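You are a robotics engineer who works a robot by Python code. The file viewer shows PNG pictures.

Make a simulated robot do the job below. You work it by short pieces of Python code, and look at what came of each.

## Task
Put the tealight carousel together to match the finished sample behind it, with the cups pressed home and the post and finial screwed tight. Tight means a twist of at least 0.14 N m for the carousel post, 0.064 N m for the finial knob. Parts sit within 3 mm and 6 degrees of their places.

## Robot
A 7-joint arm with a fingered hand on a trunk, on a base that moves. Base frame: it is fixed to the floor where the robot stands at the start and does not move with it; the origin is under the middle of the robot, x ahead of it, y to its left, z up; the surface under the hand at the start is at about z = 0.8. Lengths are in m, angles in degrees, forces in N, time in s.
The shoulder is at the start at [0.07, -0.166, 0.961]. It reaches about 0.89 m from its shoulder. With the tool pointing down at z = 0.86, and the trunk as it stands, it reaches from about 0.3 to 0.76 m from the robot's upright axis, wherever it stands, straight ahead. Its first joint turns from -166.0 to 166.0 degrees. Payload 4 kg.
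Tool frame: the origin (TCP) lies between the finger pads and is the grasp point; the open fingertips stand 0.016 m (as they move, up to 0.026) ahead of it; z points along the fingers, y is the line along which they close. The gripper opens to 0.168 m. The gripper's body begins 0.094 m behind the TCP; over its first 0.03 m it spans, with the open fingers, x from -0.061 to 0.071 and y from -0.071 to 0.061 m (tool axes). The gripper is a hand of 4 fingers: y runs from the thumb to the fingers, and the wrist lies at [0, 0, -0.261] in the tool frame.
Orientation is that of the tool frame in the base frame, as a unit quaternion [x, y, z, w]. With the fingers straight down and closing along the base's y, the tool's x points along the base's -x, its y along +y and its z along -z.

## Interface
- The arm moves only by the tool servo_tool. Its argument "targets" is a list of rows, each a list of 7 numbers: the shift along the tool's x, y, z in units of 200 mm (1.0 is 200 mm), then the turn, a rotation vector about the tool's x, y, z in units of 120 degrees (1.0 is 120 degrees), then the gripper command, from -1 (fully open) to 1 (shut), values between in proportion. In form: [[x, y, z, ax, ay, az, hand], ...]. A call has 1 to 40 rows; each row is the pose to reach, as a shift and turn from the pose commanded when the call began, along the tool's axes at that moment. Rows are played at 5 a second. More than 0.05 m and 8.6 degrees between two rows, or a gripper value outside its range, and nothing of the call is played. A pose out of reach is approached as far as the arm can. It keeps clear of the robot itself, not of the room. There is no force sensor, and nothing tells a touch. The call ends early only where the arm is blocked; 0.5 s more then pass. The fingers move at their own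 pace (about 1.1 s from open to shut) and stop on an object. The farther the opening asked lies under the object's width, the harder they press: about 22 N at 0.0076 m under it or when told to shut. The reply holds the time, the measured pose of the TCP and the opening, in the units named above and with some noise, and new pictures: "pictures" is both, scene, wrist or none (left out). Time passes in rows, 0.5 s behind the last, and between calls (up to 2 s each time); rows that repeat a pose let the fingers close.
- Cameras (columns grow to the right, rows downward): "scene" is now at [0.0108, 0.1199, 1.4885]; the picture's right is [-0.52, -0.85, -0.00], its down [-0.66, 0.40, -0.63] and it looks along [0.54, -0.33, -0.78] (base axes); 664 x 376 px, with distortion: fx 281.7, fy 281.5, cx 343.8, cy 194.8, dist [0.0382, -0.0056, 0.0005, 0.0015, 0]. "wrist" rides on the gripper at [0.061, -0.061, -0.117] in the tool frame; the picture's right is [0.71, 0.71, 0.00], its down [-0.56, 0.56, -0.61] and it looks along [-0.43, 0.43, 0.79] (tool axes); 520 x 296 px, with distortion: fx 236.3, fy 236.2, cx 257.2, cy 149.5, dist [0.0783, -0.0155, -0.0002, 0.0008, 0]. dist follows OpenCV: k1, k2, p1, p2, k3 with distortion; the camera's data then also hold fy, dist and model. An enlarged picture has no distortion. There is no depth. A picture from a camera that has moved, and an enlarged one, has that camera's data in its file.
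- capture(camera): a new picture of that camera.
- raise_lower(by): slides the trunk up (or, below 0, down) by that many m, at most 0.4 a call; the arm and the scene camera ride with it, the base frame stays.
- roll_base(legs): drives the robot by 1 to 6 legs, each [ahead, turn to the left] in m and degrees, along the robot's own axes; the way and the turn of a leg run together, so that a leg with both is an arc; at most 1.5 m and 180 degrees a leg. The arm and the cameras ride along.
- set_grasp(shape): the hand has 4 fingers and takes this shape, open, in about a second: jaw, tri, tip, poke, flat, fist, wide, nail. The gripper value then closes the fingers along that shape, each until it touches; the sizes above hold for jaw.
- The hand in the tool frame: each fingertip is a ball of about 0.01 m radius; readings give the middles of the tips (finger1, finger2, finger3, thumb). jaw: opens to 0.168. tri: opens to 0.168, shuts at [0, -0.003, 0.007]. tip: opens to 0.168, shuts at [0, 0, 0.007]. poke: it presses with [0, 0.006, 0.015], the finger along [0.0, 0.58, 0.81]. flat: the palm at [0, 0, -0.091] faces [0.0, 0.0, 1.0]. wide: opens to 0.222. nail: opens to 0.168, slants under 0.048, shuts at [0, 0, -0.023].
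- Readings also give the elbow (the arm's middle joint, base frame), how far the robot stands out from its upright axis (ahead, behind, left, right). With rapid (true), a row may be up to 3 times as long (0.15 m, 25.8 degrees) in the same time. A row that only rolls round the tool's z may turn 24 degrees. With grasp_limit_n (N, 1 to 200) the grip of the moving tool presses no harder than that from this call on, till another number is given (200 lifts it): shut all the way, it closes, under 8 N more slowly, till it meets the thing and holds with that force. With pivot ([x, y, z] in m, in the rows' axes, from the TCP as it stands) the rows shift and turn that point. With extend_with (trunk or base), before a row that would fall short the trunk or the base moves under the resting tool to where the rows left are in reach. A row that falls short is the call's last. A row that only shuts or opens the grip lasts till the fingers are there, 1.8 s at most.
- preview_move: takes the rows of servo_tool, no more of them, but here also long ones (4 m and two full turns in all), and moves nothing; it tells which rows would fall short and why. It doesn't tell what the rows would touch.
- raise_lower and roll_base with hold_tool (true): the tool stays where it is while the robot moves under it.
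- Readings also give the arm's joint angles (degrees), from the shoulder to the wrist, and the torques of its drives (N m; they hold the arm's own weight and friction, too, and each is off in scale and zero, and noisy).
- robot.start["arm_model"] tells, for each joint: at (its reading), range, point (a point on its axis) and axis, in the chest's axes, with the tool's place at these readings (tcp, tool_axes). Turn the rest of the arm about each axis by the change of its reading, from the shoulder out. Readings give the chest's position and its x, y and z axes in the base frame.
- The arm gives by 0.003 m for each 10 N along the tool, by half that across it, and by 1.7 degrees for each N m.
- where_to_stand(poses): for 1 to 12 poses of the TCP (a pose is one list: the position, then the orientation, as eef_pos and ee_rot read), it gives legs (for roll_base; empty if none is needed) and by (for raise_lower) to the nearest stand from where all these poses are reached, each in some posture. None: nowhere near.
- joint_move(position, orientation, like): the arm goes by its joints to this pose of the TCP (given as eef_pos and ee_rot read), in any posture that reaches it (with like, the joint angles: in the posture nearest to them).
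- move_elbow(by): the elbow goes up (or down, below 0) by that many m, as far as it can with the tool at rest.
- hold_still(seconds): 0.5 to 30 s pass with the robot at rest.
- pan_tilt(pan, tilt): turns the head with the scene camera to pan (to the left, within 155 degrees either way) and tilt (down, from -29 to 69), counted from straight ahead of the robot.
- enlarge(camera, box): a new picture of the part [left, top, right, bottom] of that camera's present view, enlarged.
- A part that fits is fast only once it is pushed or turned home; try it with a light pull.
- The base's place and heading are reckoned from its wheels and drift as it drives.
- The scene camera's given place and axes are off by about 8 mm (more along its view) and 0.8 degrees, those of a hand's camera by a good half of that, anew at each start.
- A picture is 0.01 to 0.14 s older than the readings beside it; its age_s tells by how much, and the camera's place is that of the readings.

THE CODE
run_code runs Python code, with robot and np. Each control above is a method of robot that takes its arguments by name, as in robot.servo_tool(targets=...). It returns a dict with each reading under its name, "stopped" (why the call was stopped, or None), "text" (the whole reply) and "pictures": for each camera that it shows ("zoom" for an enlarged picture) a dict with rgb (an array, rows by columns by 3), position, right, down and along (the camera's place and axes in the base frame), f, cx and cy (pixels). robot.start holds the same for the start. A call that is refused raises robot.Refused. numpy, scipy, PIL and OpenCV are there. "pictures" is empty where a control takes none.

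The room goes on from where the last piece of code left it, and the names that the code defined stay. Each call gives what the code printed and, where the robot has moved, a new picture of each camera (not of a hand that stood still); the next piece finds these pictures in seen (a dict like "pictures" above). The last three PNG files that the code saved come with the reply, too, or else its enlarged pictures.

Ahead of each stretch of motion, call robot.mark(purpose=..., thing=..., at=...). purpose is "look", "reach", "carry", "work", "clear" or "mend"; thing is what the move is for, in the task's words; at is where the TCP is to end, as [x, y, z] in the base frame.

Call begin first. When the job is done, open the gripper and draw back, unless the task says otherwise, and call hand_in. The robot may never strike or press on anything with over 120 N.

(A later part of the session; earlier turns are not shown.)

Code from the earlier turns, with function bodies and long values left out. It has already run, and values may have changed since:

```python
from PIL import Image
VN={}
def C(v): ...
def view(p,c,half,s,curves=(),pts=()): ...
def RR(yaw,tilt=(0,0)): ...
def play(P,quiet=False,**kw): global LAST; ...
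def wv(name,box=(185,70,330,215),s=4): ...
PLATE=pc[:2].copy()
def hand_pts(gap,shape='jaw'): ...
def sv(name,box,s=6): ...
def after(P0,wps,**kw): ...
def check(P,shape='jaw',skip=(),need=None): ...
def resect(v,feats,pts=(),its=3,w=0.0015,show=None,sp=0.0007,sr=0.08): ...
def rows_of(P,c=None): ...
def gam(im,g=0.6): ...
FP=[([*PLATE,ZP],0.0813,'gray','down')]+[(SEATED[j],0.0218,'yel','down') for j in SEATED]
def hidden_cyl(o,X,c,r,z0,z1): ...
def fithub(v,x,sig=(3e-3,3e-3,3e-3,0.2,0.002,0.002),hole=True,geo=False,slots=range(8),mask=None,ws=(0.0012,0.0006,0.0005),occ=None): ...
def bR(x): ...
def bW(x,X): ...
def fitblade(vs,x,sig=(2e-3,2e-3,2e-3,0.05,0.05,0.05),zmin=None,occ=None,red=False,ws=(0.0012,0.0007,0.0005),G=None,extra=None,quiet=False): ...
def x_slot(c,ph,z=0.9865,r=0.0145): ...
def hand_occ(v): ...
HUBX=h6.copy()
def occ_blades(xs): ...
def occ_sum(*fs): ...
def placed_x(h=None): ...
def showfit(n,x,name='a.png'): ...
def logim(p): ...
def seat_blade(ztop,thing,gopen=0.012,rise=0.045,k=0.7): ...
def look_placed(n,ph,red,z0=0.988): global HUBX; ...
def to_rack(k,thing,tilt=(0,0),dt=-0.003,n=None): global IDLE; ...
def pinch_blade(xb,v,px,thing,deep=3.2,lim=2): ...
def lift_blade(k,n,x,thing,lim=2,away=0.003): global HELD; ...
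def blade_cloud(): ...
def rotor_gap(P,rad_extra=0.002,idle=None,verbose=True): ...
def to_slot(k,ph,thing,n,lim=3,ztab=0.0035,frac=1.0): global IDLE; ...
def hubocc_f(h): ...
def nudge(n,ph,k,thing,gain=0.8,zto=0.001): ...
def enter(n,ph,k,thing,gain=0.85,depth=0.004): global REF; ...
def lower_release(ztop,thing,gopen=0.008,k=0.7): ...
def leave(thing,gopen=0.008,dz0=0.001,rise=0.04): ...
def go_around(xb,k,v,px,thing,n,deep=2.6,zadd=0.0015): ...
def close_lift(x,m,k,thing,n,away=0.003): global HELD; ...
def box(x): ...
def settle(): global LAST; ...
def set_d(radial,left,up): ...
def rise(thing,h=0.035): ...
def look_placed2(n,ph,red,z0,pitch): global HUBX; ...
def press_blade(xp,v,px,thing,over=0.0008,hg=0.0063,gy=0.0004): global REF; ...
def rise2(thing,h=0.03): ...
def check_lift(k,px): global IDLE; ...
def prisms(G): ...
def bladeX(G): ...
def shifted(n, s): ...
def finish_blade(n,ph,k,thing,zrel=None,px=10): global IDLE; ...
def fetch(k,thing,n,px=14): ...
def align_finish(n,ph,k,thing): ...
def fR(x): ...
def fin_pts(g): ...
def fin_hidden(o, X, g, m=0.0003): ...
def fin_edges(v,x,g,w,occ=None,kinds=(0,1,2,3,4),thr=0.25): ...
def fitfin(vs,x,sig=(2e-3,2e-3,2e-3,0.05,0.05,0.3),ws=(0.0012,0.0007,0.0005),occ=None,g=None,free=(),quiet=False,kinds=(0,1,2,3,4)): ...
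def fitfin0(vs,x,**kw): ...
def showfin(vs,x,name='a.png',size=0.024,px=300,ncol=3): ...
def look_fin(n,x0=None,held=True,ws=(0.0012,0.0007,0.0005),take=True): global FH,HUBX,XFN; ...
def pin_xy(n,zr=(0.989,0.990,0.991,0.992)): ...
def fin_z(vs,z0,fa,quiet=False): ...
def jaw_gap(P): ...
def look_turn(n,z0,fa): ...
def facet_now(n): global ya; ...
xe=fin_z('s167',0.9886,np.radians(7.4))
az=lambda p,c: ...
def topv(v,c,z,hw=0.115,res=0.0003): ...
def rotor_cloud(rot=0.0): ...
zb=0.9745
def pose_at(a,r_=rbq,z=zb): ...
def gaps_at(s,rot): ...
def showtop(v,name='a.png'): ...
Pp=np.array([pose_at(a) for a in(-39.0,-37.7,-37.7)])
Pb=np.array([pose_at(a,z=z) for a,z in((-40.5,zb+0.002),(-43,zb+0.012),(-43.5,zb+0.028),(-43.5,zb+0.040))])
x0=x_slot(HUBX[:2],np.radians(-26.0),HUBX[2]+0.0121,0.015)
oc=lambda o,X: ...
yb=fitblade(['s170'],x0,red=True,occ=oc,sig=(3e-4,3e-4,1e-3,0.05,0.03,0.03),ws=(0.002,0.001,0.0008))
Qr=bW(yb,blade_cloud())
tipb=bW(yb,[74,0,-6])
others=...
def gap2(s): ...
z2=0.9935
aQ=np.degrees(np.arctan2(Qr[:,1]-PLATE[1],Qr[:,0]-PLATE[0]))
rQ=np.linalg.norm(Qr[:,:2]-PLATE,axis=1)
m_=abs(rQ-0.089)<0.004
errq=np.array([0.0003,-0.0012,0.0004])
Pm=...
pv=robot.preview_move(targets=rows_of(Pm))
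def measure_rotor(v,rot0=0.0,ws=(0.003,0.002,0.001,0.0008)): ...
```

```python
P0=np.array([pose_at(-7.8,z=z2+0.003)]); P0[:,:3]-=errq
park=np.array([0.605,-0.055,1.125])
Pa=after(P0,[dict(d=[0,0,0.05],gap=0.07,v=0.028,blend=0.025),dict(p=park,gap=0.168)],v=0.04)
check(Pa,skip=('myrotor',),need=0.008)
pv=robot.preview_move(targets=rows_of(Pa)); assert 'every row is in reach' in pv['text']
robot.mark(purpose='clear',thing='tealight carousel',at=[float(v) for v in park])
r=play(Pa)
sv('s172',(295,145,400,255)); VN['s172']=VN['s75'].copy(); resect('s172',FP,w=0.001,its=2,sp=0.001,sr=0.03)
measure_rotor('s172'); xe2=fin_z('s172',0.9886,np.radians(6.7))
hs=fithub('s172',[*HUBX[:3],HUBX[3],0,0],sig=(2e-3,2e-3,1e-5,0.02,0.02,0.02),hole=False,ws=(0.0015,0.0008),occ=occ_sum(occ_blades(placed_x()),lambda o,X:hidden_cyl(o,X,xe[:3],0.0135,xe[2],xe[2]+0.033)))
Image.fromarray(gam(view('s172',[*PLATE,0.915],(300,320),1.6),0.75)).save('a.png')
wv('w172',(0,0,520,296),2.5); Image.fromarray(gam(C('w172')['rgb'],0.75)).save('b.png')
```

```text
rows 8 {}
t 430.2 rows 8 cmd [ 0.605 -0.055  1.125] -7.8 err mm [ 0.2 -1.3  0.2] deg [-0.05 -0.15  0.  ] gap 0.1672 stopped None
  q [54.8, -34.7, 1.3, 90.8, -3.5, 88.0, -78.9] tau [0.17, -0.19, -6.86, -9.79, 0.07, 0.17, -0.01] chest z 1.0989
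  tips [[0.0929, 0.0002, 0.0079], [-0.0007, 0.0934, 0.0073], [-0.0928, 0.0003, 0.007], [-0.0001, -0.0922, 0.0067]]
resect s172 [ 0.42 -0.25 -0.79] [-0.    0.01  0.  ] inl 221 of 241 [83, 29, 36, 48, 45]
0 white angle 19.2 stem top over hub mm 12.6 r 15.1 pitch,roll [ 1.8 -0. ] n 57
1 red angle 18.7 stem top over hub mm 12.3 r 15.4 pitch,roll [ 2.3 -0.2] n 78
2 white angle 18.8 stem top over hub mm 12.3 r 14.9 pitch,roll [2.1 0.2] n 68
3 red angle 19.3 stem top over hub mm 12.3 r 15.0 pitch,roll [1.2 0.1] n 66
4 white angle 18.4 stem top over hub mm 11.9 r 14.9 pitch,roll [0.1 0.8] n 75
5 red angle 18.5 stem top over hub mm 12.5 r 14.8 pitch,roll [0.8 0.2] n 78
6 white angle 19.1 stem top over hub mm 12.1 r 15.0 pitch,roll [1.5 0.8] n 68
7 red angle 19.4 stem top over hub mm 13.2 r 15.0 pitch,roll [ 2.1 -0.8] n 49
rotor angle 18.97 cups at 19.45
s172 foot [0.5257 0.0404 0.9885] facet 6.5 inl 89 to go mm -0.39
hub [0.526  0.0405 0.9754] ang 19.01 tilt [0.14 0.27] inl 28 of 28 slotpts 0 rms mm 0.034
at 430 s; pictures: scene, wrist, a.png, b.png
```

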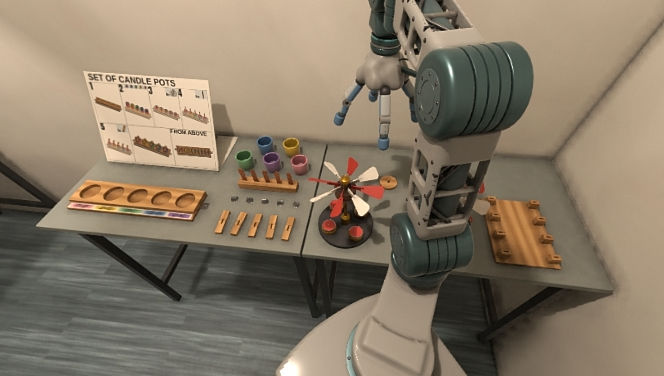

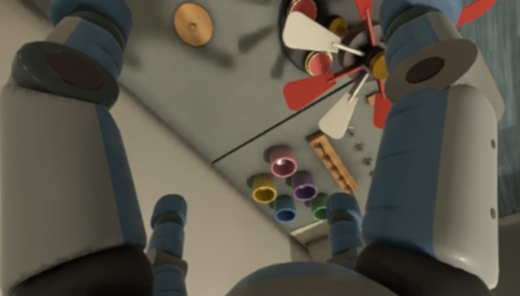

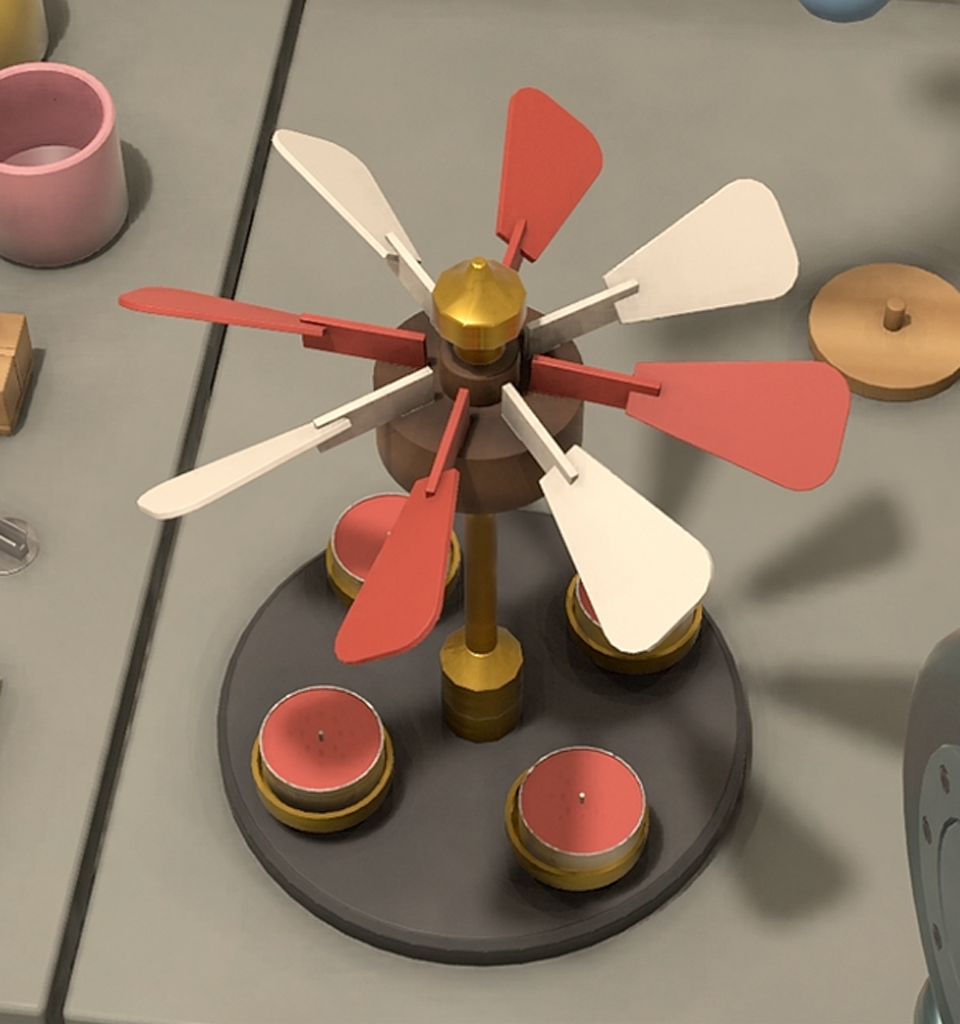

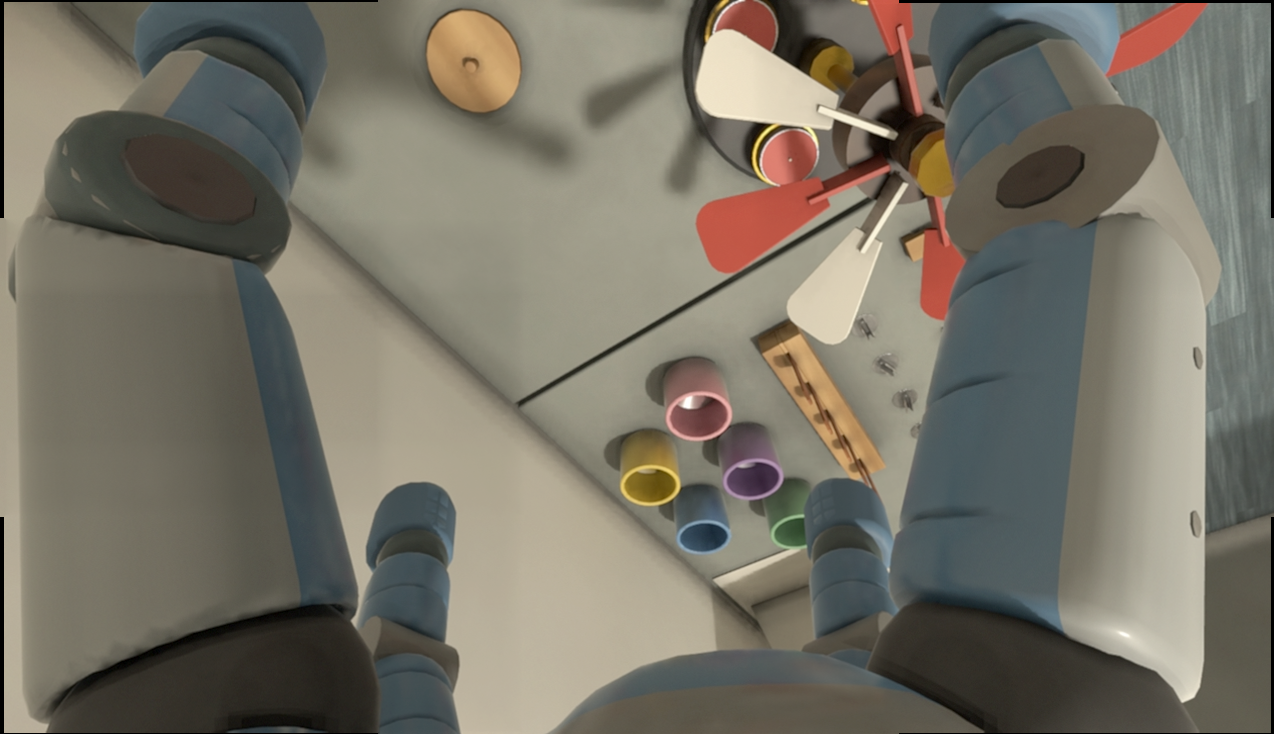

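```python
wv('w172',(270,0,410,150),6)
allx=[np.r_[x_slot(hs[:2],np.radians(19+45*j),HUBX[2]+0.0121,0.015)[:4],np.radians(1.6),0] for j in range(8)]
focc=lambda o,X:hidden_cyl(o,X,xe[:3],0.0135,xe[2],xe[2]+0.033)
h=fithub('w172',hs,sig=(2e-3,2e-3,1e-3,0.02,0.004,0.004),hole=False,ws=(0.002,0.0012,0.0006,0.0005),occ=occ_sum(occ_blades(allx),hand_occ('w172'),focc))
VN['w172']=np.array([*(hs[:3]-h[:3]),0,0,0]); ims=[]
for j in(6,7,0):
    oc=occ_sum(occ_blades([y for i,y in enumerate(allx) if i!=j]),lambda o,X:(X[:,2]<HUBX[2]+0.0008)&(np.linalg.norm(X[:,:2]-HUBX[:2],axis=1)<0.029)|hidden_cyl(o,X,HUBX[:3],0.0115,HUBX[2],HUBX[2]+0.0122),focc)
    y=fitblade(['w172','s172'],allx[j],red=bool(j%2),occ=oc,sig=(1e-3,1e-3,2e-3,0.05,0.03,0.03),ws=(0.002,0.001,0.0007))
    print('  ',j,'angle',((np.degrees(y[3])-45*j+180)%360-180).round(1),'stem top over hub mm',((y[2]-HUBX[2])*1e3).round(2),'r',(np.linalg.norm(y[:2]-hs[:2])*1e3).round(2),'vane z',bW(y,[70,0,-6])[2].round(4))
Image.fromarray(gam(view('w172',[*(PLATE+[0.02,-0.008]),0.985],(230,200),3),0.6)).save('a.png')
```

```text
hub [0.5264 0.0406 0.9759] ang 19.01 tilt [0.13 0.21] inl 25 of 25 slotpts 0 rms mm 0.02
blade [0.5305 0.0262 0.9876] yaw,pitch,roll [289.19   1.67   0.8 ] n [78, 70] inl 138 med 0.26 sd mm [0.02 0.04 0.11]
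   6 angle 19.2 stem top over hub mm 12.23 r 14.99 vane z 0.9795
blade [0.5398 0.0344 0.9876] yaw,pitch,roll [334.19   1.81  -0.66] n [73, 49] inl 122 med 0.19 sd mm [0.04 0.12 0.24]
   7 angle 19.2 stem top over hub mm 12.25 r 15.14 vane z 0.9794
blade [0.5404 0.0454 0.9876] yaw,pitch,roll [19.34  1.77 -0.07] n [79, 56] inl 131 med 0.21 sd mm [0.04 0.05 0.09]
   0 angle 19.3 stem top over hub mm 12.28 r 15.19 vane z 0.9795
at 430 s; pictures: a.png
```

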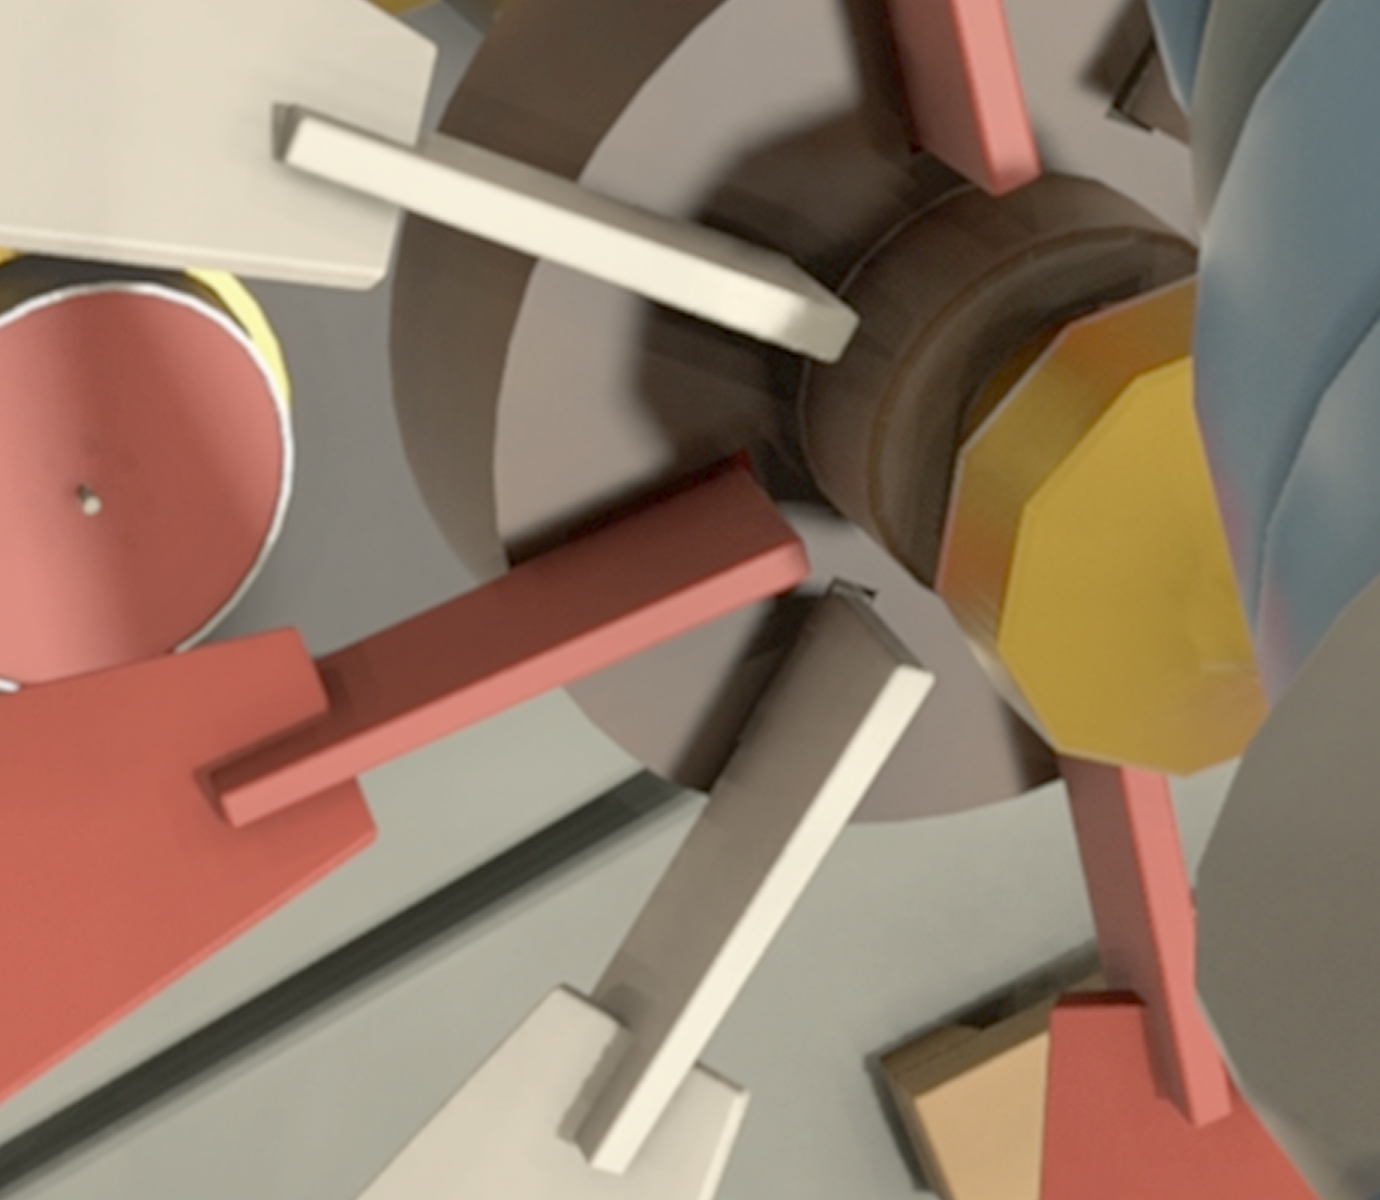

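Request:
hand_in()

```text
Handed in.
```

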